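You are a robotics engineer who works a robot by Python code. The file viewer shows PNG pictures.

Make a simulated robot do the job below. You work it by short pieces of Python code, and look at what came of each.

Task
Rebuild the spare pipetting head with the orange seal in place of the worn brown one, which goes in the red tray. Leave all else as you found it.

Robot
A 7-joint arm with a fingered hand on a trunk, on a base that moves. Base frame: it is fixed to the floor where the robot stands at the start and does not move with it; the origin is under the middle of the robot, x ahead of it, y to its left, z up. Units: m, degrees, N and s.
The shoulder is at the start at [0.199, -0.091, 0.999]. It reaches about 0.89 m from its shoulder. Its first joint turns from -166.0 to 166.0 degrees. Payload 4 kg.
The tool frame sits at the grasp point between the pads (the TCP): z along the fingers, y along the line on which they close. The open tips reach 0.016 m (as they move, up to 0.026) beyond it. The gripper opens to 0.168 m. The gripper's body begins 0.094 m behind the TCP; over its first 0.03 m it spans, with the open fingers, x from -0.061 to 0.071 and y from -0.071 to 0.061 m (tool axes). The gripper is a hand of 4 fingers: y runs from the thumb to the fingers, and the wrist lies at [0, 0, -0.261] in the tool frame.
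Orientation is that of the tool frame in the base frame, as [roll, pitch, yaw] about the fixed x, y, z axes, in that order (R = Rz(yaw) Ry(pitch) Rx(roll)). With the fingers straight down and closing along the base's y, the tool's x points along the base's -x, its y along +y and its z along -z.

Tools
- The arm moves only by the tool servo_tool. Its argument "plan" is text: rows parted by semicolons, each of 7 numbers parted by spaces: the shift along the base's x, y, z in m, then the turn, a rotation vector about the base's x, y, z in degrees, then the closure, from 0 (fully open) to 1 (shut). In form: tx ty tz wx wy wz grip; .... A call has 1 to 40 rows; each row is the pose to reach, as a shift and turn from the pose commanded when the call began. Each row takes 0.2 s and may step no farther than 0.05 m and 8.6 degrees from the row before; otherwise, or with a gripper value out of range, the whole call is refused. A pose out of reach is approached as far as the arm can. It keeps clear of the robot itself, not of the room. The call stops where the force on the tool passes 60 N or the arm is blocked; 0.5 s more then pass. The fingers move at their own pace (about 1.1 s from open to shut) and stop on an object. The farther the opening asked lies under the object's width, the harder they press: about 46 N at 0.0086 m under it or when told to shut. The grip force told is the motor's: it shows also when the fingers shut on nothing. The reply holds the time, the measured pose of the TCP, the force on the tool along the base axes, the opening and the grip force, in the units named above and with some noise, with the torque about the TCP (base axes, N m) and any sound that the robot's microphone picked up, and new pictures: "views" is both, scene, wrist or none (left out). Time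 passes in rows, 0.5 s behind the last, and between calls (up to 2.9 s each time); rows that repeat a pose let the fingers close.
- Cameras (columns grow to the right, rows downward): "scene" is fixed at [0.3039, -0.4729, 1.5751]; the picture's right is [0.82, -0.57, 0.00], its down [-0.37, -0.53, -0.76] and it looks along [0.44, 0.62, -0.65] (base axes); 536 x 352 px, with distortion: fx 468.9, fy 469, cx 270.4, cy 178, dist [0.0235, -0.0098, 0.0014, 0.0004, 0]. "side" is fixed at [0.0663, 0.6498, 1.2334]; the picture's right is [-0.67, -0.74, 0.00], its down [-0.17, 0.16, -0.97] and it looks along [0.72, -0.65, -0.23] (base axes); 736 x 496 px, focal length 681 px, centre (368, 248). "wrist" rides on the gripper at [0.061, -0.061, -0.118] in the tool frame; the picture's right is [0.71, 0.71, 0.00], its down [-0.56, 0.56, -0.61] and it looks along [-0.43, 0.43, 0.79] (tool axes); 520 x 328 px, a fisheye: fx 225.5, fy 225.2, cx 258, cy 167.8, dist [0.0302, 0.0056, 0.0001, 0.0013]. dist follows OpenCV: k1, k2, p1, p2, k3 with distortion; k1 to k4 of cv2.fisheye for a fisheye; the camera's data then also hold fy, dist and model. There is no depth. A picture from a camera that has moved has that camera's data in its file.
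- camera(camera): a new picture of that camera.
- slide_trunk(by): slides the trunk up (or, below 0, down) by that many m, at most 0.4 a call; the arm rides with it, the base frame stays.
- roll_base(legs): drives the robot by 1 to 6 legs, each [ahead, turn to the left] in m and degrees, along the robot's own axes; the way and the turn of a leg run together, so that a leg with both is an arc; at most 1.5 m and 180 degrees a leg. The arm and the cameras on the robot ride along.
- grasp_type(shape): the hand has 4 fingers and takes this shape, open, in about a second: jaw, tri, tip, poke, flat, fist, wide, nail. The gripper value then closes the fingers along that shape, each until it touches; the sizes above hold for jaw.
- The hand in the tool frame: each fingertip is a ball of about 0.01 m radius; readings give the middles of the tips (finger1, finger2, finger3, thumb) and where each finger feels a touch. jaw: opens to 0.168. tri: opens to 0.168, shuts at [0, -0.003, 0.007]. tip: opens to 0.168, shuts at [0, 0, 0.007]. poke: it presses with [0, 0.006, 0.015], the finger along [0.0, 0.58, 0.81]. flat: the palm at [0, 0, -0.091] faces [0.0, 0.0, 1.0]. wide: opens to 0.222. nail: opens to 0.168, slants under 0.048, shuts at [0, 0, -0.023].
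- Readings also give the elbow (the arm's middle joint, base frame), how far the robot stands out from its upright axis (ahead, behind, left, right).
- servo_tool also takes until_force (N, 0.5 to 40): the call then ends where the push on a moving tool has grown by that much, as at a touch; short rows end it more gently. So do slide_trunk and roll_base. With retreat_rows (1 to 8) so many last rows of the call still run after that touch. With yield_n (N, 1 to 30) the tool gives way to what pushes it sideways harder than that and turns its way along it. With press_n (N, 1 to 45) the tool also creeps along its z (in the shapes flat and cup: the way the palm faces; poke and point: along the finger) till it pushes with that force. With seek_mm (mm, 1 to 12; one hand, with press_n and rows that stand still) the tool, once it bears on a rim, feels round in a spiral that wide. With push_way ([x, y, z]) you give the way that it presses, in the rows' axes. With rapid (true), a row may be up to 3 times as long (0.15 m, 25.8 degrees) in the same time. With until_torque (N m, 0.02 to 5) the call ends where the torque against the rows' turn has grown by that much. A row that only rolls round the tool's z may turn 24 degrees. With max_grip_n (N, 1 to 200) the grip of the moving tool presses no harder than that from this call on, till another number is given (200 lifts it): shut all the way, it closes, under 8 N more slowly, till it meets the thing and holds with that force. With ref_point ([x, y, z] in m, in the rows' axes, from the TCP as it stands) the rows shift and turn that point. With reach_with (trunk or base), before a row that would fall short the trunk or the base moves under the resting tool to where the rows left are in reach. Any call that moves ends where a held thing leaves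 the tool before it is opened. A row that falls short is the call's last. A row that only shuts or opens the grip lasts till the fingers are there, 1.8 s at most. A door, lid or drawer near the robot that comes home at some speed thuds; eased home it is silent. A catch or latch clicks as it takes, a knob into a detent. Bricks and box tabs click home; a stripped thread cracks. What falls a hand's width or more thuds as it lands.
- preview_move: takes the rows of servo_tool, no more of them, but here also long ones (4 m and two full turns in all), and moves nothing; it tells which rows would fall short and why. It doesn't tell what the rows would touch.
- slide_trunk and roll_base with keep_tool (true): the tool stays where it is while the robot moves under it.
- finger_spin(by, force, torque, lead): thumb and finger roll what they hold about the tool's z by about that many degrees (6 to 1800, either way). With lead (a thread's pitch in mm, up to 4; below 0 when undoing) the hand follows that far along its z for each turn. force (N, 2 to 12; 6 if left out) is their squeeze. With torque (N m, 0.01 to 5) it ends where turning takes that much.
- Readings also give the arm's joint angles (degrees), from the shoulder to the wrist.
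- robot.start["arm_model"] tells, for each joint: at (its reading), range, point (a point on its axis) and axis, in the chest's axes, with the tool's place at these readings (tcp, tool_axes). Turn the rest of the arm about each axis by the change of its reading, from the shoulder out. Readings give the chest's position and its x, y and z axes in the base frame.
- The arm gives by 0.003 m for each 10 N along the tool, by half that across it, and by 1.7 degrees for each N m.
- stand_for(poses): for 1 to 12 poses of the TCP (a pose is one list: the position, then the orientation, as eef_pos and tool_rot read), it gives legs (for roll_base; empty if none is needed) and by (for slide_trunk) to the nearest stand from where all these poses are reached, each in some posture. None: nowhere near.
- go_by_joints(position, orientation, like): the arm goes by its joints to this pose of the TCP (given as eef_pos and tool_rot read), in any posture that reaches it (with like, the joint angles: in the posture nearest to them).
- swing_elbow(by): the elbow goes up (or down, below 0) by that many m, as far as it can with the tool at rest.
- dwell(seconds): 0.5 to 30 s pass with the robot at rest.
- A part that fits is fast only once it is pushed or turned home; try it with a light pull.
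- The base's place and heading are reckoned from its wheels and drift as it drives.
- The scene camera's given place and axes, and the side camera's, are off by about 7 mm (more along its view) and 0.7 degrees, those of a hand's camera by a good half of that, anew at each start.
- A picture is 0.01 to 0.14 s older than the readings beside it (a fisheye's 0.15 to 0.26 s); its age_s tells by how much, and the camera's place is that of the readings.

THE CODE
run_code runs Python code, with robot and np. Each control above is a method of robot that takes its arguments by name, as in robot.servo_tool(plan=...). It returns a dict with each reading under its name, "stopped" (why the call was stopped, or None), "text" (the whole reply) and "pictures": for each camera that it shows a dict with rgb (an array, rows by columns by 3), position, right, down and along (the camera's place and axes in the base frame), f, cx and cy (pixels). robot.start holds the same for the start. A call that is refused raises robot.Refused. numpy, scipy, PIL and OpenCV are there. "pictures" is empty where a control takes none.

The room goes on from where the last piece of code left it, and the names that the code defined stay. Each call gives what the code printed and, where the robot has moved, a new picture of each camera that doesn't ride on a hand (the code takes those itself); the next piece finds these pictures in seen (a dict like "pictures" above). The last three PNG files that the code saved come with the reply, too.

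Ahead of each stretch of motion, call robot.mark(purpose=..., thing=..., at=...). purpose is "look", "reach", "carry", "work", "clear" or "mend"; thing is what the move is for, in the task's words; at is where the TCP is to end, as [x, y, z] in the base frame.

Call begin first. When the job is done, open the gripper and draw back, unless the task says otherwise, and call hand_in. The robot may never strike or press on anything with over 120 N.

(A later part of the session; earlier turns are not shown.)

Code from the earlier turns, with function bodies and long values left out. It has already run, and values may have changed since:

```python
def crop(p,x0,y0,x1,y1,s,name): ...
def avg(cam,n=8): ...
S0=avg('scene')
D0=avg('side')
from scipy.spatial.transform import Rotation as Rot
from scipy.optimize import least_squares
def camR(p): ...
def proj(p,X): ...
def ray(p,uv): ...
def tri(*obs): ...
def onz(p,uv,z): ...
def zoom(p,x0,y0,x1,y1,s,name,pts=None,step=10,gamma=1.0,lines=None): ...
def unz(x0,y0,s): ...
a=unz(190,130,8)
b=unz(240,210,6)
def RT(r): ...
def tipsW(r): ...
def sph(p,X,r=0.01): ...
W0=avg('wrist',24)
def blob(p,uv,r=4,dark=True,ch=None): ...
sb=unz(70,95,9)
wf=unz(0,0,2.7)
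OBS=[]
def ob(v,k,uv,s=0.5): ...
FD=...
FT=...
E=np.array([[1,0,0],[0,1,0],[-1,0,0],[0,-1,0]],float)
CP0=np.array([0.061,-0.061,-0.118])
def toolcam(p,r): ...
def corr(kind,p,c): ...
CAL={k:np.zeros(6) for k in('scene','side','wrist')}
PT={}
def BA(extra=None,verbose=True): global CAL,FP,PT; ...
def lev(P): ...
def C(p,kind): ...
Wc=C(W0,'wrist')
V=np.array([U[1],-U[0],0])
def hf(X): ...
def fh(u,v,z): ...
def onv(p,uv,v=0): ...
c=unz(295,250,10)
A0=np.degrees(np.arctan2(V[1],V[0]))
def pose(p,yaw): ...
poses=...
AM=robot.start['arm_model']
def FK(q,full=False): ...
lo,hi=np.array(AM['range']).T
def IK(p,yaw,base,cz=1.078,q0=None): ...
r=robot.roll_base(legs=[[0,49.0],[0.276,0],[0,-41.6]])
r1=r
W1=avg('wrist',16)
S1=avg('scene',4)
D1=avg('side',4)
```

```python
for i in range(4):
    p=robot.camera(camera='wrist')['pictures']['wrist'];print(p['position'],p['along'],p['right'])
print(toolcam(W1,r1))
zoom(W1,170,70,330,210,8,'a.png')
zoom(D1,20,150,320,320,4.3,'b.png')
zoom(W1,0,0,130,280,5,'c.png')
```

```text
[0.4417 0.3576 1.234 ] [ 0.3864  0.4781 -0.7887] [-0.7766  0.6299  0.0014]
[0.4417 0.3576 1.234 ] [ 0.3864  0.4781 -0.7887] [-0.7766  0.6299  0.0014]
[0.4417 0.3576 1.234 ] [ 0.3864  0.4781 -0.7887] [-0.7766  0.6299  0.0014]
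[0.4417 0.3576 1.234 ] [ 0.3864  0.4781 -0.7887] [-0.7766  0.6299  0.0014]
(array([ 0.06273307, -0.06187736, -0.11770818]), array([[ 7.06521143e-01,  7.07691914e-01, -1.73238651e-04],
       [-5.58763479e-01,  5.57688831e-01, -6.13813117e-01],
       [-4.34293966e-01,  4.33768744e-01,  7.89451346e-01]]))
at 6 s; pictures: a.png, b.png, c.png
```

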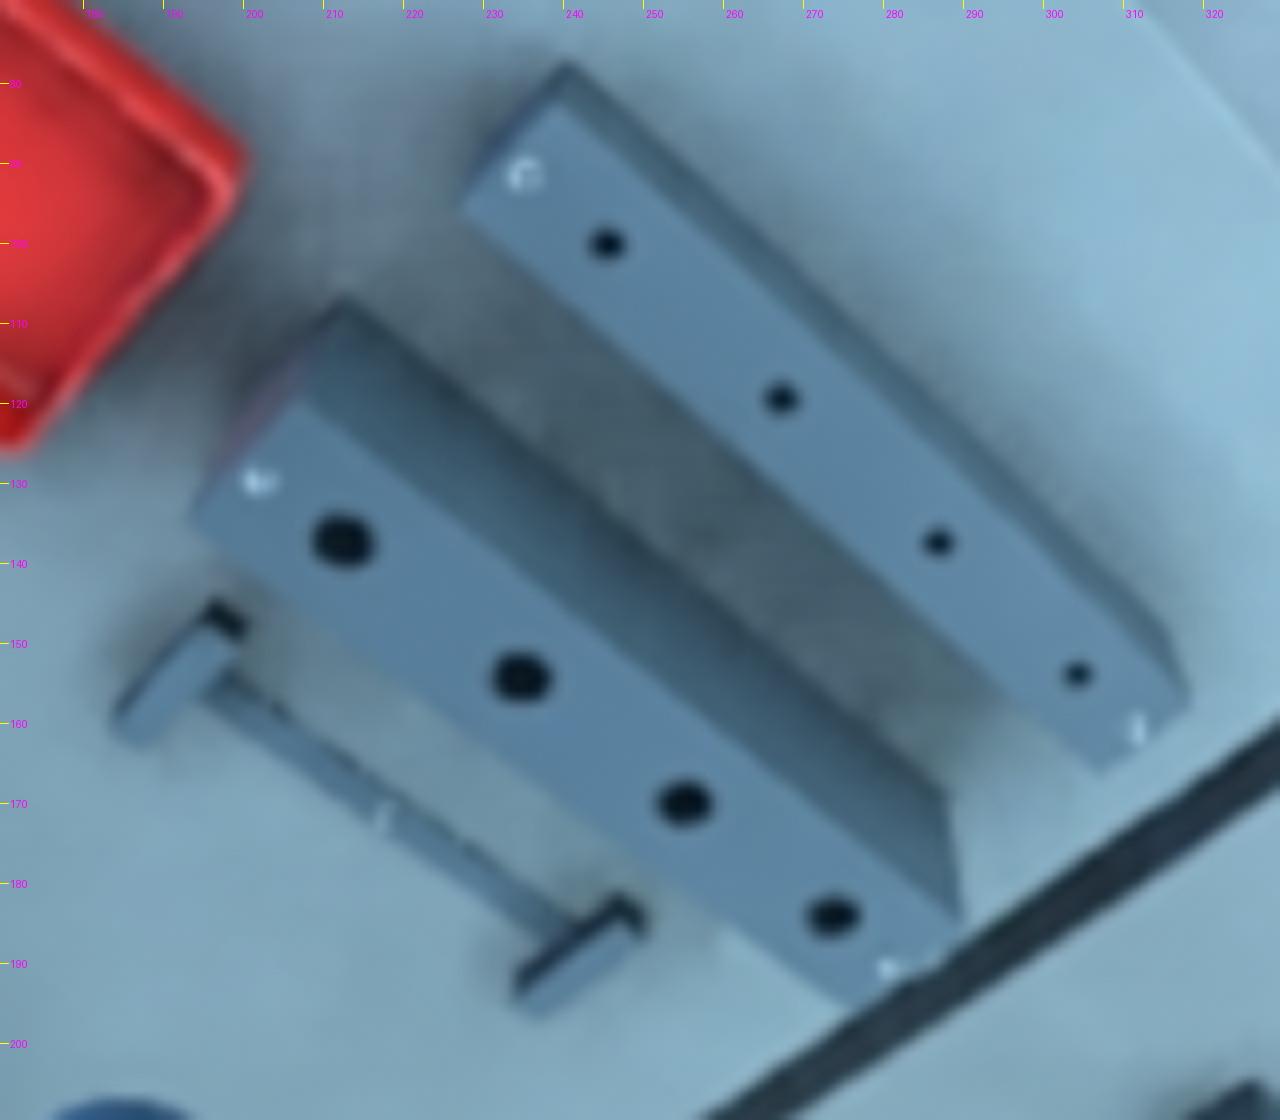

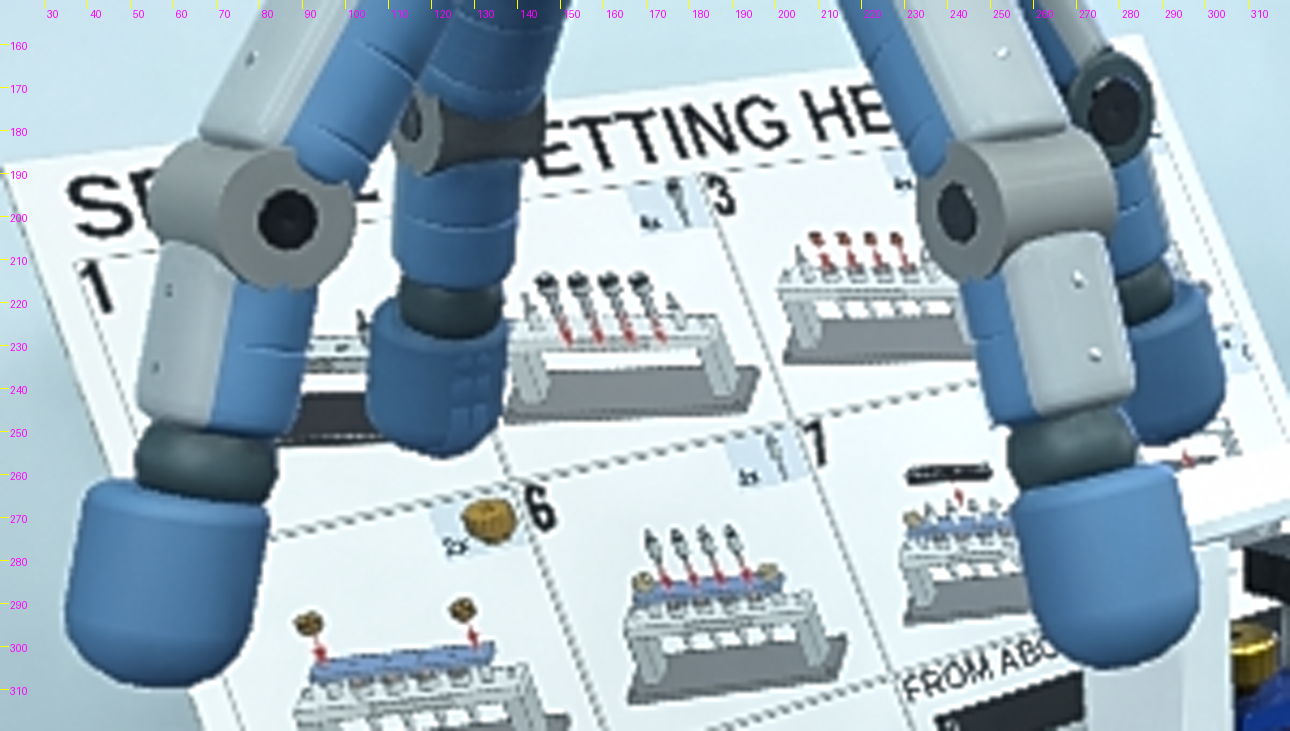

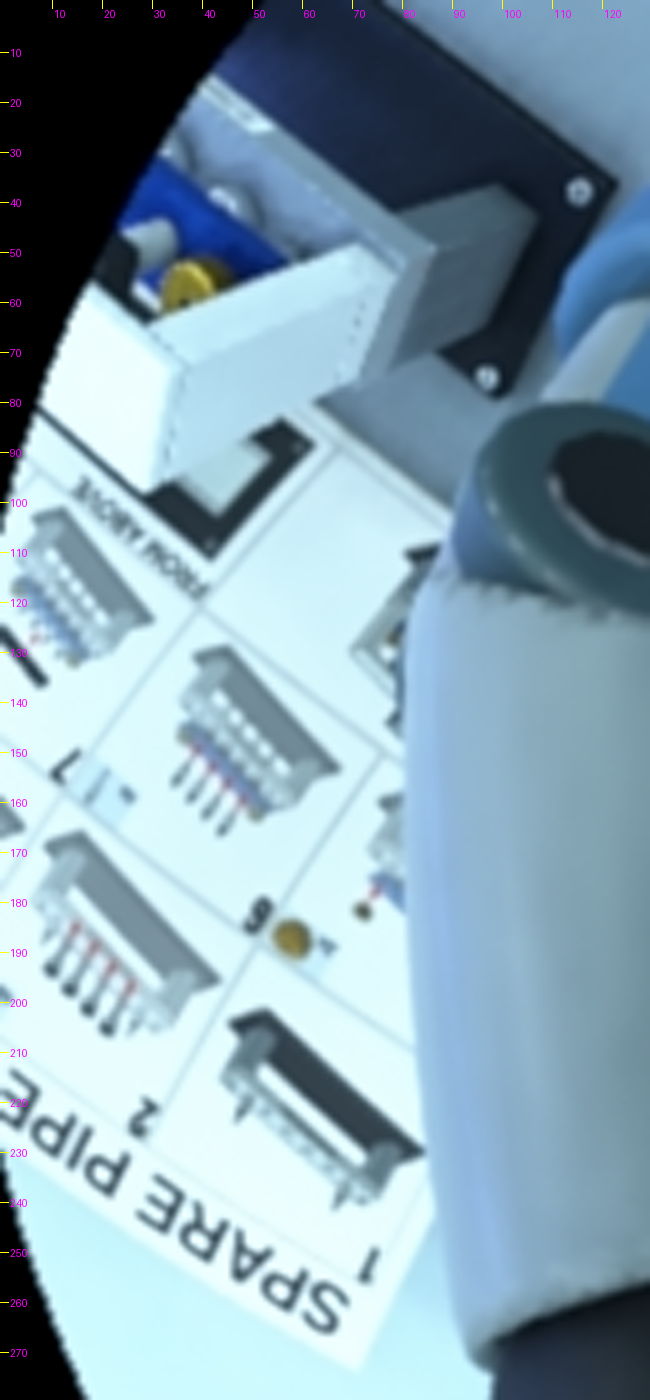

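```python
s38,c38=np.sin(np.radians(38)),np.cos(np.radians(38));h=np.sqrt(.5)
RCT=np.array([[h,h,0],[-c38*h,c38*h,-s38],[-s38*h,s38*h,c38]])
def tool(p):
    R=camR(p).T@RCT;return np.array(p['position'])-R@CP0,R
print(tool(W0),tool(W1)[0])
VIEWS={'S0':('scene',S0),'D0':('side',D0),'W0':('wrist',W0),'W1':('wrist',W1)}
za=unz(170,70,8);zb=unz(20,150,4.3);zc=unz(0,0,5)
for i,u in enumerate([(607,243),(782,398),(938,542),(1077,674)]): ob('W1','s%d'%i,blob(W1,za(*u),4.5),.2)
for i,u in enumerate([(343,540),(521,677),(684,803),(833,916)]): ob('W1','b%d'%i,blob(W1,za(*u),6),.2)
ob('W1','bscrew0',za(261,482),.5);ob('W1','sscrew0',za(525,174),.4);ob('S0','sscrew0',blob(S0,sb(484,596),2.5,False),.4)
ob('W1','screwFL',zc(579,191),.3);ob('W1','screwBL',zc(487,377),.3);ob('D0','screwBL',b(98,1115),.5)
ob('W1','deckFLtop',zc(436,249),.8);ob('W1','postTL',zc(360,1371),.8);ob('W1','nutL',zc(197,287),.7);ob('D0','nutL',c(125,476),.6)
ob('S0','screwBR',a(1030,964),.3)
ob('W1','restscrew',za(385,817),.7);ob('S0','restscrew',sb(851,293),.5)
FD=[(v,'W0',i,uv,s) for v,i,uv,s in FD]
FD+=[('D0','W1',1,blob(D1,zb(288,219),10),.4),('D0','W1',0,blob(D1,zb(957,212),10),.5),('D0','W1',3,zb(1116,107),.6),('D0','W1',2,zb(411,122),.8)]
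FT=[(v,'W0',i,uv,s) for v,i,uv,s in FT if v!='W0']
FT+=[('D0','W1',1,zb(160,612),1.5),('D0','W1',0,zb(1110,597),1.5),('D0','W1',2,zb(438,400),1.5)]
DR=np.zeros(3);FP=np.array([0.0756,-0.0487,0.0105,0.0105])
def drift(p,d):
    R=Rot.from_euler('z',d[2]).as_matrix();q=dict(p)
    q['position']=R@(p['position']-[.6,.3,0])+[.6+d[0],.3+d[1],0]
    for k in('right','down','along'):q[k]=R@p[k]
    return q
def nudge(p,n):
    P_,R_=tool(p);R=Rot.from_rotvec(n[3:]).as_matrix();q=dict(p)
    q['position']=R@(p['position']-P_)+P_+n[:3]
    for k in('right','down','along'):q[k]=R@p[k]
    return q
from scipy.sparse import lil_matrix
def BA(extra=None,verbose=True,sp=0.0003,sr=0.001):
    global CAL,FP,DR,NU
    names=[k for k in dict.fromkeys(o[1] for o in OBS) if sum(o[1]==k for o in OBS)>1]
    for k in names:
        if k not in PT: PT[k]=tri(*[(C(VIEWS[v][1],VIEWS[v][0]),uv) for v,kk,uv,s in OBS if kk==k])[0]
    wv=[v for v in VIEWS if VIEWS[v][0]=='wrist'];n0=25+6*len(wv)
    x0=np.concatenate([CAL['scene'],CAL['side'],CAL['wrist'],FP,DR,np.zeros(6*len(wv))]+[PT[k] for k in names])
    idx={k:i for i,k in enumerate(names)}
    G={}
    for v in VIEWS:
        oo=[o for o in OBS if o[0]==v and o[1] in idx]
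        if oo:G[v]=([idx[o[1]] for o in oo],np.array([o[2] for o in oo]),np.array([o[3] for o in oo])[:,None],[o[1] for o in oo])
    def res(x,lab=None):
        c={'scene':x[:6],'side':x[6:12],'wrist':x[12:18]};f=x[18:22];d=x[22:25];nu=x[25:n0].reshape(-1,6);X=x[n0:].reshape(-1,3)
        raw={v:(drift(p,d) if v=='W0' else p) for v,(k,p) in VIEWS.items()}
        for j,v in enumerate(wv): raw[v]=nudge(raw[v],nu[j])
        Cc={v:corr(VIEWS[v][0],raw[v],c[VIEWS[v][0]]) for v in VIEWS}
        for v in ('S0','D0'): pass
        out=[x[:3]/.012,x[3:6]/.015,x[6:9]/.012,x[9:12]/.015,x[12:15]/.006,x[15:18]/.007,d/[.02,.02,.03],(nu/[sp,sp,sp,sr,sr,sr]).ravel()]
        for v,(ii,uv,sg,nm) in G.items():
            e=proj(Cc[v],X[ii])-uv;out.append((e/sg).ravel())
            if lab is not None: lab+= [(v,n,np.round(ee,1)) for n,ee in zip(nm,e)]
        TP={v:tool(raw[v]) for v in set(o[1] for o in FD+FT)}
        for v,w,i,uv,s in FD:
            p0,R0=TP[w];t=np.cross([0,0,1],E[i]);P_=E[i]*f[0]+[0,0,f[1]]
            sg=np.sign((R0.T@(Cc[v]['position']-p0)-P_)@t)
            e=proj(Cc[v],p0+R0@(P_+sg*t*(f[3] if i==3 else f[2])))[0]-uv;out.append(e/s)
            if lab is not None: lab.append((v,w,'dot%d'%i,np.round(e,1)))
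        for v,w,i,uv,s in FT:
            p0,R0=TP[w];e=proj(Cc[v],p0+R0@(E[i]*0.0933+[0,0,0.0067]))[0]-uv;out.append(e/s)
            if lab is not None: lab.append((v,w,'tip%d'%i,np.round(e,1)))
        if extra: out.append(extra({k:X[i] for k,i in idx.items()}))
        return np.concatenate(out)
    s=least_squares(res,x0,loss='soft_l1',x_scale=0.01,max_nfev=25)
    x=s.x;CAL={'scene':x[:6],'side':x[6:12],'wrist':x[12:18]};FP=x[18:22];DR=x[22:25];NU=dict(zip(wv,x[25:n0].reshape(-1,6)))
    for k,i in idx.items():PT[k]=x[n0+3*i:n0+3+3*i]
    cov=np.linalg.inv(s.jac.T@s.jac);sd=np.sqrt(np.diag(cov))
    lab=[];res(x,lab)
    print('cost',round(s.cost,1),len(s.fun),[l for l in lab if np.abs(l[-1]).max()>1.0])
    for j,k in enumerate(CAL):print(k,np.round(CAL[k][:3]*1000,1),np.round(np.degrees(CAL[k][3:]),2),'sd',np.round(sd[6*j:6*j+3]*1000,1),np.round(np.degrees(sd[6*j+3:6*j+6]),2))
    print('FP',FP,'DR',DR)
    if verbose:
        for k,i in idx.items():print(k,np.round(PT[k],4),np.round(sd[n0+3*i:n0+3+3*i]*1000,1))
def lev(P):
    o=[P['screwFL'][2]-P['screwFR'][2],P['screwFL'][2]-P['screwBL'][2],P['deckFLtop'][2]-P['deckFRtop'][2],P['postTL'][2]-P['postTR'][2]]
    o+=[P['s%d'%i][2]-P['s0'][2] for i in(1,2,3)]+[P['b%d'%i][2]-P['b0'][2] for i in(1,2,3)]
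    return np.array(o)/0.0003
import time;t=time.time();BA(lev);print(time.time()-t)
```

```text
(array([0.33267944, 0.18853043, 1.11610877]), array([[-9.99999741e-01, -6.95869152e-04,  1.85618804e-04],
       [-6.95572407e-04,  9.99998488e-01,  1.59398491e-03],
       [-1.86727728e-04,  1.59385539e-03, -9.99998712e-01]])) [0.49583327 0.42460014 1.1159044 ]
cost 40.9 251 [('S0', 'deckFLtop', array([-1.9,  0.1])), ('W0', 'sealtop', array([-1.3, -0.1])), ('W1', 'deckFLtop', array([-4.8,  1.6])), ('W1', 'nutL', array([0.3, 1.6])), ('D0', 'W1', 'dot2', array([-2.4, -1.3])), ('D0', 'W0', 'tip2', array([ 2. , -0.2])), ('S0', 'W0', 'tip2', array([-1.1,  0.2])), ('D0', 'W1', 'tip0', array([1.3, 0.2])), ('D0', 'W1', 'tip2', array([-1.7, -0. ]))]
scene [ 1.   2.3 17.9] [-0.17 -1.14 -0.19] sd [5.5 2.2 6.5] [0.12 0.29 0.24]
side [-2.2 -1.2  8.2] [ 0.31 -0.93 -0.18] sd [2.5 1.2 2.9] [0.13 0.3  0.11]
wrist [-4.9 -1.5  9.5] [ 0.22 -0.42  0.49] sd [0.6 0.5 1.1] [0.12 0.24 0.23]
FP [ 0.0752317  -0.04803433  0.01081623  0.01037439] DR [ 0.00529609 -0.00669628 -0.01459411]
screwFL [0.6398 0.2194 0.8628] [1.7 1.8 1.8]
screwFR [ 0.6711 -0.039   0.8628] [3.  3.2 1.8]
motFL [0.6785 0.1096 1.0608] [2.5 2.6 1.5]
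motFR [0.6827 0.0751 1.0612] [2.6 2.8 1.4]
motBL [0.7114 0.1141 1.0606] [2.6 2.7 1.5]
postL_Fbot [0.6613 0.1904 0.8615] [2.4 2.3 2.1]
postR_Fbot_in [ 0.6839 -0.0067  0.8619] [3.1 3.3 2.2]
postR_Fbot_out [ 0.6876 -0.0274  0.8619] [3.2 3.4 2.2]
deckFLtop [0.655  0.213  0.9356] [3.2 2.7 1.7]
deckFRtop [ 0.6872 -0.0271  0.9356] [3.1 3.3 1.7]
bridgeFLtop [0.664 0.211 1.026] [2.2 2.1 1.3]
bridgeFRtop [ 0.6908 -0.0244  1.027 ] [3.1 3.3 1.6]
nutR [0.7051 0.0135 0.9843] [3.  3.  1.6]
sealtop [ 0.8019 -0.1581  0.865 ] [3.9 4.2 2.3]
s0 [0.5441 0.4487 0.8863] [1.  0.9 1.7]
s1 [0.538  0.4976 0.8863] [1.1 1.1 1.7]
s2 [0.532  0.5466 0.8864] [1.2 1.3 1.7]
s3 [0.526  0.5957 0.8863] [1.4 1.6 1.7]
b0 [0.6228 0.459  0.9064] [1.3 1.  1.5]
b1 [0.6167 0.5077 0.9064] [1.3 1.2 1.5]
b2 [0.6107 0.5568 0.9064] [1.4 1.4 1.5]
b3 [0.6048 0.6061 0.9064] [1.6 1.6 1.5]
bscrew0 [0.6254 0.4374 0.9074] [1.3 1.1 1.5]
bc0 [0.6454 0.4335 0.9062] [1.8 1.3 1.7]
bc1 [0.6071 0.4289 0.906 ] [1.6 1.1 1.7]
postTL [0.9173 0.4099 1.1125] [3.2 2.5 1.5]
postTR [ 0.9677 -0.0026  1.1125] [4.1 4.  1.5]
pseal [0.9348 0.114  1.0795] [3.4 3.3 1.5]
sscrew0 [0.547  0.4272 0.8863] [1.2 1.2 2.2]
screwBL [0.7218 0.2297 0.8629] [2.2 2.1 1.8]
nutL [0.6752 0.1837 0.9887] [3.7 3.  2. ]
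restscrew [0.7028 0.5425 0.8554] [2.6 3.1 3.3]
14.460811853408813
at 6 s; pictures: none, as the robot has not moved
```

```python
OBS=[o for o in OBS if not(o[0]=='W1' and o[1] in('deckFLtop','nutL'))]
def wpic(): return robot.camera(camera='wrist')['pictures']['wrist']
def here(): return tool(wpic())
def Ryaw(y): return Rot.from_euler('xyz',[180,0,y],degrees=True).as_matrix()
GR=0.0
def path(p0,R0,wps,g0,v=0.04,acc=0.012,rad=0.03,w=7.5):
    # wps: (pos, yaw|R|None, grip|None[, vmax of the leg])
    Ps=[np.array(p0)];Rs=[R0];Gs=[g0];Vs=[]
    for wp in wps:
        Ps.append(np.array(wp[0],float));y=wp[1] if len(wp)>1 else None
        Rs.append(Rs[-1] if y is None else (Ryaw(y) if np.isscalar(y) else y));Gs.append(Gs[-1] if len(wp)<3 or wp[2] is None else wp[2]);Vs.append(wp[3] if len(wp)>3 else v)
    RV=[np.zeros(3)]
    for R in Rs[1:]: RV.append(np.degrees(Rot.from_matrix(R@R0.T).as_rotvec()))
    Z=np.array([np.concatenate([p-Ps[0],rv,[g]]) for p,rv,g in zip(Ps,RV,Gs)])
    L=np.maximum(np.linalg.norm(np.diff(Z[:,:3],axis=0),axis=1),1e-5);pts=[Z[0]];vs=[Vs[0]]
    for i in range(len(L)):
        ra=min(rad,L[i]/2,L[i-1]/2) if i>0 else 0;rb=min(rad,L[i]/2,L[i+1]/2) if i<len(L)-1 else 0
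        d=(Z[i+1]-Z[i])/L[i];A=Z[i]+d*ra;B=Z[i+1]-d*rb
        for t in np.linspace(0,1,60)[1:]: pts.append(A+(B-A)*t);vs.append(Vs[i])
        if rb>0:
            Cn=Z[i+1]+(Z[i+2]-Z[i+1])/L[i+1]*rb
            for t in np.linspace(0,1,30)[1:]: pts.append((1-t)**2*B+2*t*(1-t)*Z[i+1]+t*t*Cn);vs.append(min(max(Vs[i],Vs[i+1]),0.028))
    pts=np.array(pts);D=np.diff(pts,axis=0)
    ds=np.maximum.reduce([np.linalg.norm(D[:,:3],axis=1),np.linalg.norm(D[:,3:6],axis=1)/w*v,np.abs(D[:,6])/0.18*v])+1e-9
    vv=np.array(vs,float);vv[0]=min(vv[0],0.003);vv[-1]=min(vv[-1],0.002)
    for i in range(1,len(vv)):vv[i]=min(vv[i],np.sqrt(vv[i-1]**2+2*acc*ds[i-1]))
    for i in range(len(vv)-2,-1,-1):vv[i]=min(vv[i],np.sqrt(vv[i+1]**2+2*acc*ds[i]))
    T=np.concatenate([[0],np.cumsum(ds/((vv[1:]+vv[:-1])/2))]);n=int(np.ceil(T[-1]))
    tt=np.linspace(0,T[-1],n+1)[1:]
    return np.stack([np.interp(tt,T,pts[:,j]) for j in range(7)],1)
def txt(rows): return '; '.join(' '.join('%.5f'%x for x in r) for r in rows)
def show(r):
    p,R=here()
    print('TCP',np.round(p,4),np.round(Rot.from_matrix(R).as_euler('xyz',degrees=True),2),'|',' | '.join(l for l in r['text'].split('\n') if not l.startswith(('elbow','robot x','stands','chest axes','shape','trunk','tool_rot'))))
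def run(rows,quiet=False,**kw):
    global GR,last
    rows=np.array(rows,float);last=robot.servo_tool(plan=txt(rows),**kw);GR=float(rows[-1][6])
    if not quiet: show(last)
    return last
def move(wps,v=0.04,acc=0.012,rad=0.03,tail=None,start=None,quiet=False,**kw):
    p0,R0=here() if start is None else start
    rows=path(p0,R0,wps,GR,v,acc,rad)
    if tail is not None: rows=np.vstack([rows]+[np.concatenate([rows[-1][:6],[g]]) for g in tail])
    pv=robot.preview_move(plan=txt(rows))['text']
    if not quiet: print(len(rows),'rows;',pv[:200].replace('\n',' '))
    return run(rows,quiet=quiet,**kw)
def og(o): return float(np.clip(1-o/0.168,0,1))
def mark(pu,th,at): robot.mark(purpose=pu,thing=th,at=[round(float(x),4) for x in at])
U=PT['screwFL']-PT['screwFR'];U[2]=0;U/=np.linalg.norm(U);V=np.array([U[1],-U[0],0]);A0=np.degrees(np.arctan2(V[1],V[0]))
H=(PT['screwBL']+PT['screwFR'])/2;H[2]=0;print(H,A0)
p0,R0=here();rows=path(p0,R0,[(fh(0,0,1.115),180+A0,og(0.085))],0);print(np.round(rows,3));print(robot.preview_move(plan=txt(rows))['text'])
mark('reach','bridge of the pipetting head',fh(0,0,1.057))
move([(fh(0,0,1.115),180+A0,og(0.085))])
W2=avg('wrist',16);zoom(W2,0,0,520,328,2.7,'a.png',pts=proj(C(W2,'wrist'),list(PT.values())),step=20)
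```

```text
[0.69646451 0.09532045 0.        ] 6.918597828936476
[[ 0.005 -0.007 -0.    -0.    -0.002  0.022  0.011]
 [ 0.015 -0.024 -0.    -0.    -0.008  0.071  0.036]
 [ 0.031 -0.051 -0.    -0.    -0.016  0.148  0.076]
 [ 0.051 -0.083 -0.    -0.    -0.026  0.245  0.125]
 [ 0.071 -0.116 -0.    -0.    -0.036  0.342  0.175]
 [ 0.091 -0.149 -0.    -0.    -0.047  0.438  0.224]
 [ 0.111 -0.182 -0.001 -0.    -0.057  0.535  0.274]
 [ 0.131 -0.216 -0.001 -0.    -0.067  0.632  0.323]
 [ 0.151 -0.249 -0.001 -0.    -0.078  0.729  0.373]
 [ 0.171 -0.281 -0.001 -0.    -0.088  0.825  0.422]
 [ 0.187 -0.307 -0.001 -0.001 -0.096  0.9    0.46 ]
 [ 0.197 -0.323 -0.001 -0.001 -0.101  0.947  0.484]
 [ 0.201 -0.329 -0.001 -0.001 -0.103  0.966  0.494]]
every row is in reach
fingertips at the last pose, as now bent (base frame): [[0.605, 0.086, 1.108], [0.686, 0.19, 1.108], [0.79, 0.109, 1.108], [0.709, 0.005, 1.108]]
13 rows; every row is in reach fingertips at the last pose, as now bent (base frame): [[0.605, 0.086, 1.108], [0.686, 0.19, 1.108], [0.79, 0.109, 1.108], [0.709, 0.005, 1.108]]
TCP [0.697  0.0964 1.1134] [-1.7991e+02  7.0000e-02 -1.7334e+02] | clock: 9.1 | eef_pos: [0.6972, 0.0979, 1.1135] | contact_force: [0.3, 0.2, -0.8] | ft_torque: [0.0, 0.0, 0.01] | opening: 0.0839 | grasp_force: 0.0 | fingertips: [[0.051, 0.0001, 0.0071], [-0.0005, 0.0512, 0.0076], [-0.0507, 0.0, 0.0075], [0.0001, -0.0509, 0.0074]] | joint angles: [41.9, -23.4, 2.8, 87.2, -44.3, 90.0, -64.9] | joints allow a turn about the tool's z of: [340.0, -120.0] | chest position: [0.1847, 0.2059, 1.0776]
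at 9 s; pictures: scene, side, a.png
```

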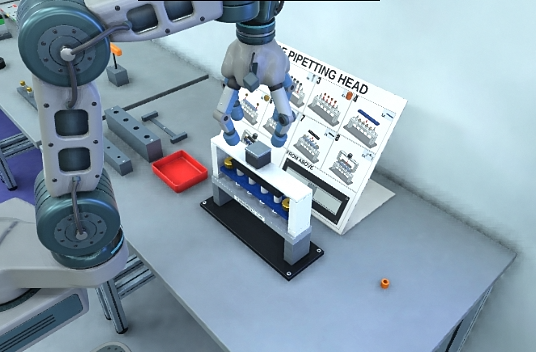

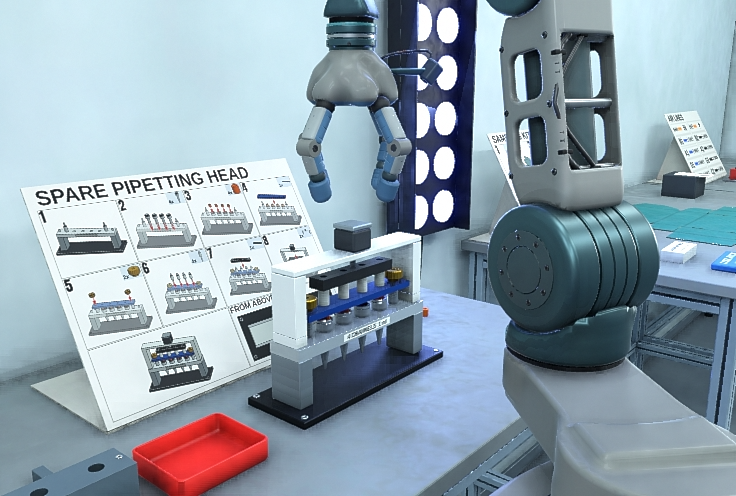

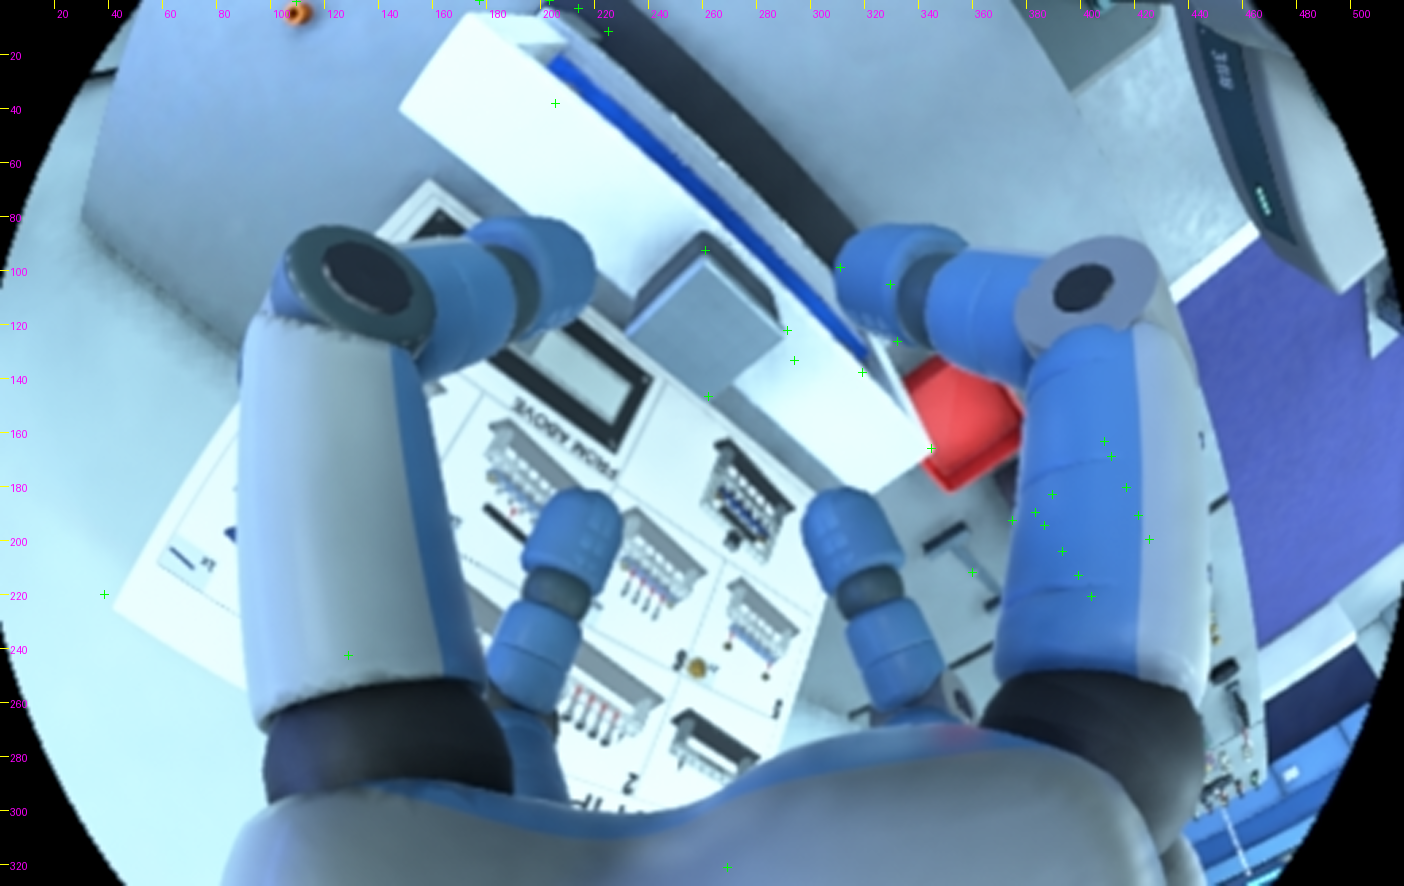

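```python
D2=avg('side',4);S2=avg('scene',4)
zoom(W2,215,75,355,190,8,'a.png')
zoom(W2,30,0,230,240,5,'b.png')
zoom(D2,285,120,425,260,8,'c.png',pts=proj(C(D0,'side'),np.array(last['fingertips'])@tool(W2)[1].T+tool(W2)[0]))
```

```text
at 9 s; pictures: a.png, b.png, c.png
```

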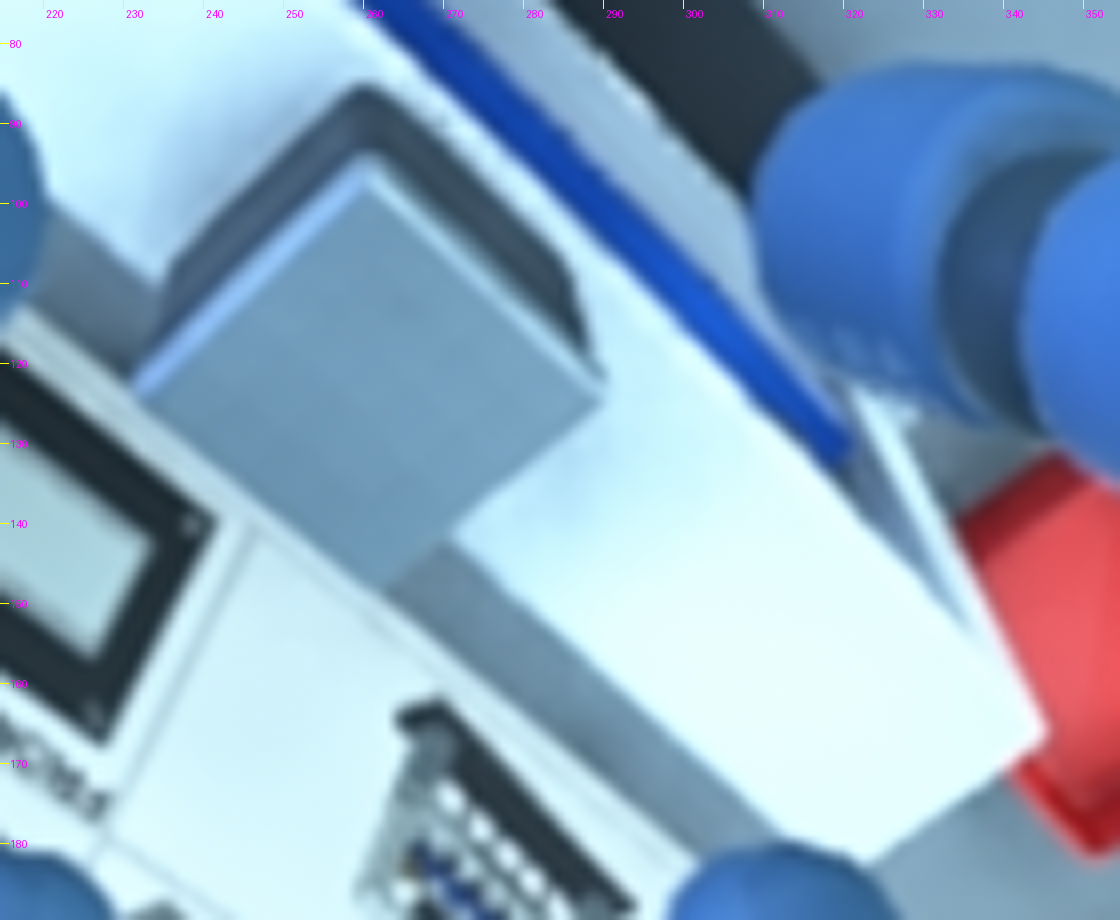

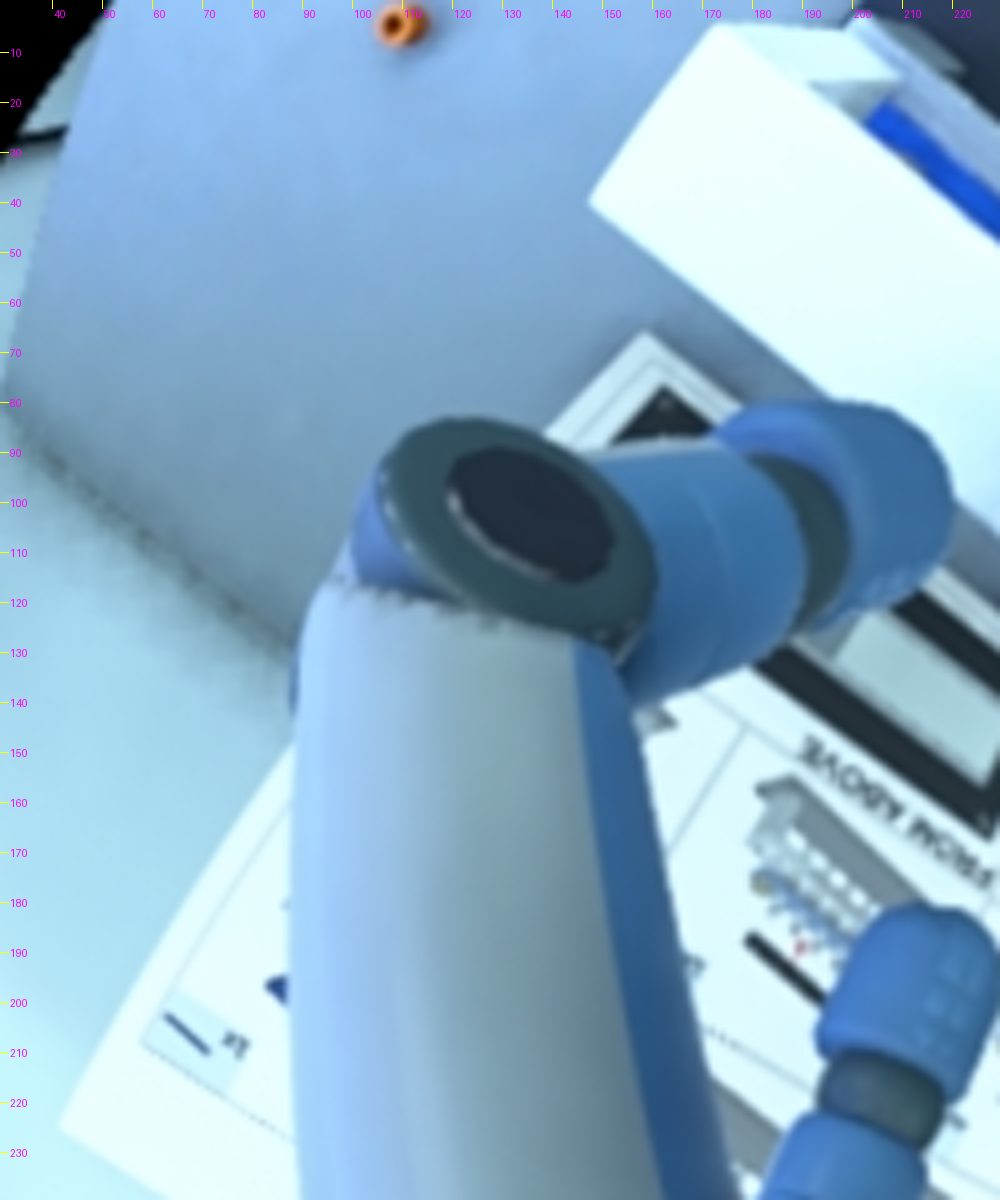

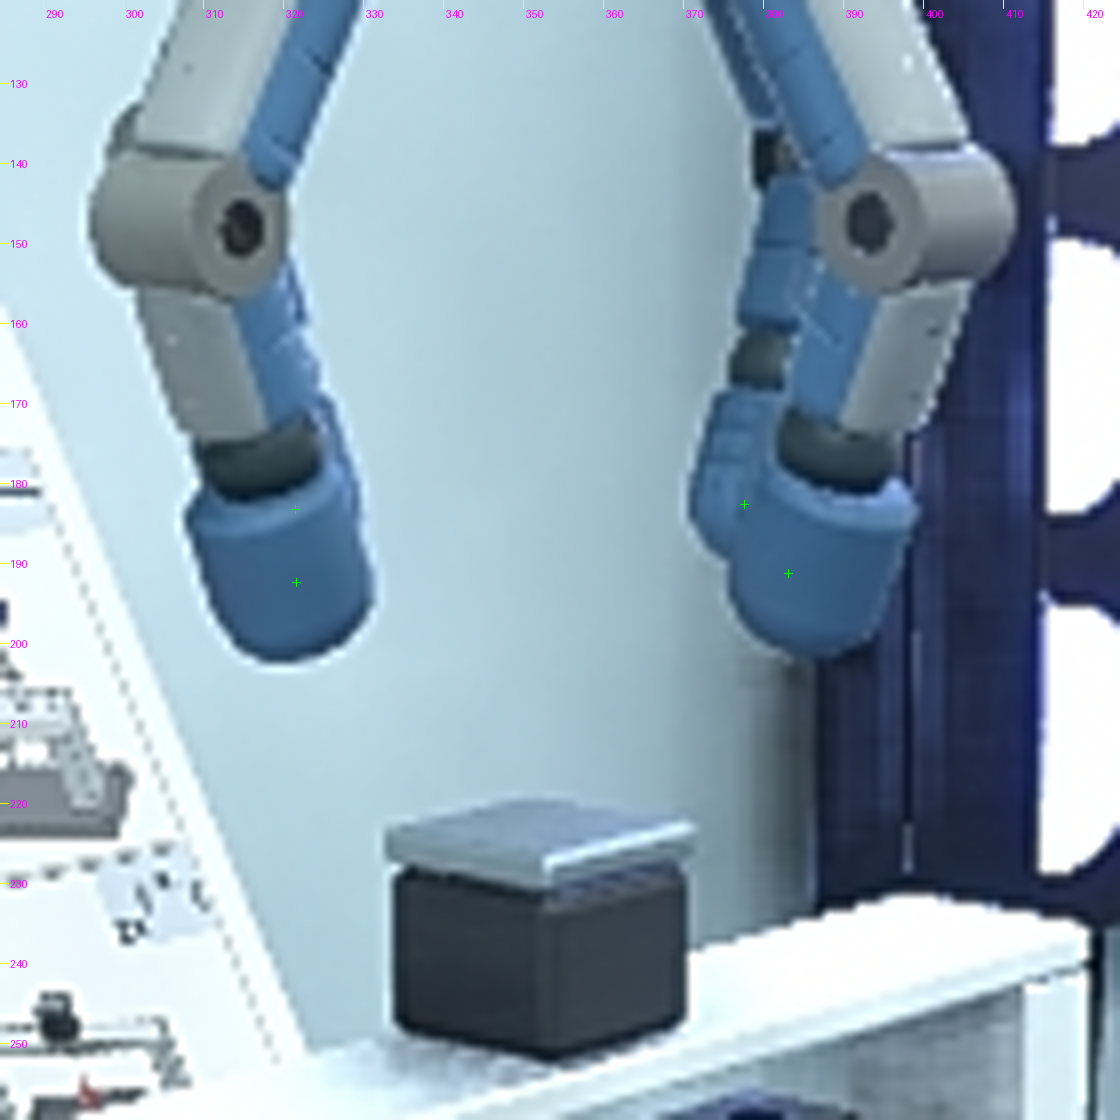

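```python
VIEWS['W2']=('wrist',W2)
za=unz(215,75,8);zb=unz(30,0,5);zc=unz(285,120,8)
ob('W2','motFR',za(367,182),.6);ob('W2','motFL',za(604,401),.6);ob('W2','motBL',za(381,593),.6);ob('W2','motBR',za(133,401),.6);ob('S0','motBR',a(654,148),.7)
ob('W2','bridgeFLtop',za(1050,735),.7);ob('W2','bridgeFRtop',zb(713,26),.7);ob('W2','bridgeBRtop',zb(587,202),.7);ob('S0','bridgeBRtop',a(980,480),1.)
ob('W2','sealtop',zb(394,23),.4);ob('W2','postTR',zb(58,1125),.8);ob('W2','postBR',zb(645,331),.7);ob('S0','postBR',(180+806/5-.4,20+1068/5-.4),.8)
ob('W2','pnut',blob(W2,wf(696,667),6),.4);ob('D0','pnut',(10+494/4-.4,150+484/4-.4),.4);ob('S0','pnut',(180+433/5-.4,20+389/5-.4),.4);ob('W1','pnut',unz(0,0,5)(291,939),.4)
FD+=[('W2','W2',3,zb(530,515),.8),('W2','W2',0,blob(W2,wf(1082,287),15),.6),('D0','W2',1,blob(D2,zc(241,228),5.5),.3),('D0','W2',0,blob(D2,zc(870,222),5.5),.3)]
FT=[]
FQ={}
def BA(extra=None,verbose=True,sp=0.0003,sr=0.001):
    global CAL,FP,DR,NU
    names=[k for k in dict.fromkeys(o[1] for o in OBS) if sum(o[1]==k for o in OBS)>1]
    for k in names:
        if k not in PT: PT[k]=tri(*[(C(VIEWS[v][1],VIEWS[v][0]),uv) for v,kk,uv,s in OBS if kk==k])[0]
    wv=[v for v in VIEWS if VIEWS[v][0]=='wrist'];fv=[w for w in dict.fromkeys(o[1] for o in FD) if w not in('W0','W1')]
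    n1=25+6*len(wv);n0=n1+2*len(fv)
    x0=np.concatenate([CAL['scene'],CAL['side'],CAL['wrist'],FP,DR,np.zeros(6*len(wv))]+[FQ.get(w,[.07,-.047]) for w in fv]+[PT[k] for k in names])
    idx={k:i for i,k in enumerate(names)};G={}
    for v in VIEWS:
        oo=[o for o in OBS if o[0]==v and o[1] in idx]
        if oo:G[v]=([idx[o[1]] for o in oo],np.array([o[2] for o in oo]),np.array([o[3] for o in oo])[:,None],[o[1] for o in oo])
    cache={}
    def res(x,lab=None):
        c={'scene':x[:6],'side':x[6:12],'wrist':x[12:18]};f=x[18:22];d=x[22:25];nu=x[25:n1].reshape(-1,6);fq=dict(zip(fv,x[n1:n0].reshape(-1,2)));X=x[n0:].reshape(-1,3)
        Cc={};TP={}
        for v,(k,p) in VIEWS.items():
            n=nu[wv.index(v)] if k=='wrist' else np.zeros(0);key=(v,c[k].tobytes(),n.tobytes(),d.tobytes() if v=='W0' else 0)
            if key not in cache:
                q=drift(p,d) if v=='W0' else p
                if k=='wrist':q=nudge(q,n)
                cache[key]=(corr(k,q,c[k]),tool(q))
            Cc[v],TP[v]=cache[key]
        out=[x[:3]/.012,x[3:6]/.015,x[6:9]/.012,x[9:12]/.015,x[12:15]/.006,x[15:18]/.007,d/[.02,.02,.03],(nu/[sp,sp,sp,sr,sr,sr]).ravel()]
        for v,(ii,uv,sg,nm) in G.items():
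            e=proj(Cc[v],X[ii])-uv;out.append((e/sg).ravel())
            if lab is not None: lab+= [(v,n,np.round(ee,1)) for n,ee in zip(nm,e)]
        for v,w,i,uv,s in FD:
            p0,R0=TP[w];t=np.array([-E[i][1],E[i][0],0]);g=fq.get(w,f);P_=E[i]*g[0]+[0,0,g[1]]
            sg=np.sign((R0.T@(Cc[v]['position']-p0)-P_)@t)
            e=proj(Cc[v],p0+R0@(P_+sg*t*(f[3] if i==3 else f[2])))[0]-uv;out.append(e/s)
            if lab is not None: lab.append((v,w,'dot%d'%i,np.round(e,1)))
        if extra: out.append(extra({k:X[i] for k,i in idx.items()}))
        return np.concatenate(out)
    s=least_squares(res,x0,loss='soft_l1',x_scale=0.01,max_nfev=20)
    x=s.x;CAL={'scene':x[:6],'side':x[6:12],'wrist':x[12:18]};FP=x[18:22];DR=x[22:25];NU=dict(zip(wv,x[25:n1].reshape(-1,6)));FQ.update(zip(fv,x[n1:n0].reshape(-1,2)))
    for k,i in idx.items():PT[k]=x[n0+3*i:n0+3+3*i]
    cov=np.linalg.inv(s.jac.T@s.jac);sd=np.sqrt(np.diag(cov))
    lab=[];res(x,lab)
    print('cost',round(s.cost,1),len(s.fun),[l for l in lab if np.abs(l[-1]).max()>1.0])
    for j,k in enumerate(CAL):print(k,np.round(CAL[k][:3]*1000,1),np.round(np.degrees(CAL[k][3:]),2),'sd',np.round(sd[6*j:6*j+3]*1000,1),np.round(np.degrees(sd[6*j+3:6*j+6]),2))
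    print('FP',FP,FQ,'DR',DR)
    for k,i in idx.items():
        if verbose is True or (verbose and k.startswith(verbose)):print(k,np.round(PT[k],4),np.round(sd[n0+3*i:n0+3+3*i]*1000,1))
np.set_printoptions(suppress=True,linewidth=200)
def lev(P):
    o=[P['screwFL'][2]-P['screwFR'][2],P['screwFL'][2]-P['screwBL'][2],P['deckFLtop'][2]-P['deckFRtop'][2],P['postTL'][2]-P['postTR'][2]]
    o+=[P['s%d'%i][2]-P['s0'][2] for i in(1,2,3)]+[P['b%d'%i][2]-P['b0'][2] for i in(1,2,3)]
    o+=[P[k][2]-P['motFL'][2] for k in('motFR','motBL','motBR')]+[P[k][2]-P['bridgeFLtop'][2] for k in('bridgeFRtop','bridgeBRtop')]
    return np.array(o)/0.0003
BA(lev)
MOT=np.mean([PT[k] for k in('motFL','motFR','motBL','motBR')],0);print(MOT,(PT['screwBL']+PT['screwFR'])/2,(PT['bridgeFLtop']+PT['bridgeBRtop'])/2)
for k1,k2 in[('screwFL','screwFR'),('bridgeFLtop','bridgeFRtop'),('s3','s0')]:
    d=PT[k1]-PT[k2];print(np.degrees(np.arctan2(-d[0],d[1])),np.linalg.norm(d))
```

```text
cost 48.7 280 [('S0', 'bridgeFRtop', array([1.2, 0.7])), ('D0', 'motFR', array([-1.5,  0. ])), ('D0', 'bridgeFRtop', array([-1.1, -0.4])), ('W0', 'sealtop', array([-1.1,  0.3])), ('W2', 'postTR', array([-0.4, -1.3])), ('D0', 'W0', 'dot3', array([ 0.3, -1.1])), ('W0', 'W0', 'dot3', array([-1.1, -0.4])), ('D0', 'W1', 'dot2', array([-2.7, -1.4])), ('D0', 'W2', 'dot1', array([ 1.2, -0. ]))]
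scene [ 5.  -0.5 17.7] [-0.14 -0.95  0.  ] sd [2.5 5.1 4.8] [0.12 0.16 0.1 ]
side [ 0.1 -2.7  8.9] [ 0.31 -0.66 -0.14] sd [1.4 6.3 2.3] [0.09 0.11 0.08]
wrist [-4.5 -1.   8.5] [ 0.25 -0.32  0.33] sd [0.5 4.  5.1] [0.11 0.22 0.2 ]
FP [ 0.07526931 -0.0492921   0.01075563  0.01064438] {'W2': array([ 0.07204902, -0.04752073])} DR [ 0.00569542 -0.0051711  -0.00730836]
screwFL [0.6405 0.2201 0.8642] [0.9 0.8 6.6]
screwFR [ 0.6735 -0.0383  0.8641] [1.1 1.1 6.6]
motFL [0.6804 0.1108 1.0623] [0.6 0.7 6.5]
motFR [0.685  0.0777 1.0623] [0.7 0.7 6.5]
motBL [0.7124 0.1156 1.0622] [0.7 0.8 6.5]
postL_Fbot [0.6626 0.1911 0.8628] [1.6 1.4 6.7]
postR_Fbot_in [ 0.6863 -0.0059  0.8631] [1.5 1.5 6.7]
postR_Fbot_out [ 0.69   -0.0265  0.8631] [1.6 1.6 6.7]
deckFLtop [0.6591 0.2121 0.9366] [1.5 1.3 6.6]
deckFRtop [ 0.6897 -0.0263  0.9366] [1.4 1.5 6.6]
bridgeFLtop [0.664  0.2123 1.0278] [0.9 1.  6.5]
bridgeFRtop [ 0.6954 -0.0245  1.0278] [0.9 1.  6.5]
nutR [0.7073 0.0145 0.9854] [1.6 1.3 6.6]
sealtop [ 0.8059 -0.1564  0.8658] [1.4 1.5 6.6]
s0 [0.544  0.4491 0.8875] [0.8 0.9 6.6]
s1 [0.5378 0.498  0.8876] [0.9 1.  6.6]
s2 [0.5316 0.547  0.8876] [1.  1.2 6.6]
s3 [0.5255 0.5962 0.8875] [1.1 1.4 6.6]
b0 [0.6226 0.4595 0.9079] [0.9 0.8 6.6]
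b1 [0.6163 0.5082 0.9079] [1.  1.  6.6]
b2 [0.6103 0.5572 0.9079] [1.  1.2 6.6]
b3 [0.6041 0.6065 0.9079] [1.1 1.4 6.6]
bscrew0 [0.6254 0.4379 0.9088] [0.9 0.8 6.6]
bc0 [0.6455 0.434  0.9076] [1.5 1.  6.6]
bc1 [0.6072 0.4293 0.9074] [1.4 1.  6.6]
postTL [0.9175 0.4115 1.1139] [2.1 1.2 6.6]
postTR [0.9706 0.0006 1.1139] [2.4 1.4 6.6]
pseal [0.9364 0.1159 1.0808] [1.5 1.1 6.6]
sscrew0 [0.547  0.4275 0.8875] [1.  1.1 6.7]
screwBL [0.7222 0.2308 0.8642] [1.3 1.1 6.6]
restscrew [0.7024 0.5434 0.8567] [2.2 2.9 7.2]
motBR [0.7179 0.0818 1.0622] [0.7 0.7 6.5]
bridgeBRtop [ 0.7335 -0.0198  1.0278] [1.  1.  6.5]
postBR [ 0.824  -0.0174  0.8598] [2.2 1.6 7.4]
pnut [0.8683 0.3075 1.0055] [1.2 1.  6.6]
[0.69891587 0.09648388 1.06225805] [0.69786873 0.09625789 0.86416402] [0.69873821 0.09625072 1.02776822]
7.282466312696489 0.260461770897579
7.560381347150756 0.23881913530434393
7.162691623682635 0.1482280620353212
at 9 s; pictures: none, as the robot has not moved
```

```python
A0=7.35;V=np.array([np.cos(np.radians(A0)),np.sin(np.radians(A0)),0]);U=np.array([-V[1],V[0],0]);H=np.array([0.6987,0.0963,0])
mark('reach','bridge of the pipetting head',fh(0,0,1.050))
move([(fh(0,0,1.085),180+A0,og(0.065)),(fh(0,0,1.050),None,og(0.05))],v=0.025,tail=[og(0.024)],max_grip_n=25)
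gB=here();W3=avg('wrist',8);zoom(W3,0,0,520,328,2.7,'a.png',step=20)
```

```text
6 rows; every row is in reach fingertips at the last pose, as now bent (base frame): [[0.649, 0.091, 1.044], [0.692, 0.148, 1.045], [0.75, 0.104, 1.044], [0.706, 0.047, 1.044]]
TCP [0.6969 0.096  1.0512] [ 179.66   -0.08 -172.26] | clock: 11.8 | eef_pos: [0.6987, 0.0971, 1.0505] | contact_force: [-0.2, 0.0, -1.0] | ft_torque: [0.05, -0.01, -0.03] | opening: 0.0417 | grasp_force: 25.1 | fingertips: [[0.0236, 0.0, 0.0042], [-0.0002, 0.0237, 0.0039], [-0.0247, -0.0004, 0.0045], [0.0003, -0.0258, 0.0043]] | touch: [[0.0168, -0.0004, 0.0037], [0.0003, 0.0173, 0.0036], [-0.0187, -0.0001, 0.0044], [-0.0006, -0.0186, 0.0041]] | joint angles: [83.4, -74.1, 33.6, 56.6, -68.5, 89.6, -32.4] | joints allow a turn about the tool's z of: [330.0, -150.0] | chest position: [0.1847, 0.2056, 1.0776]
at 12 s; pictures: scene, side, a.png
```

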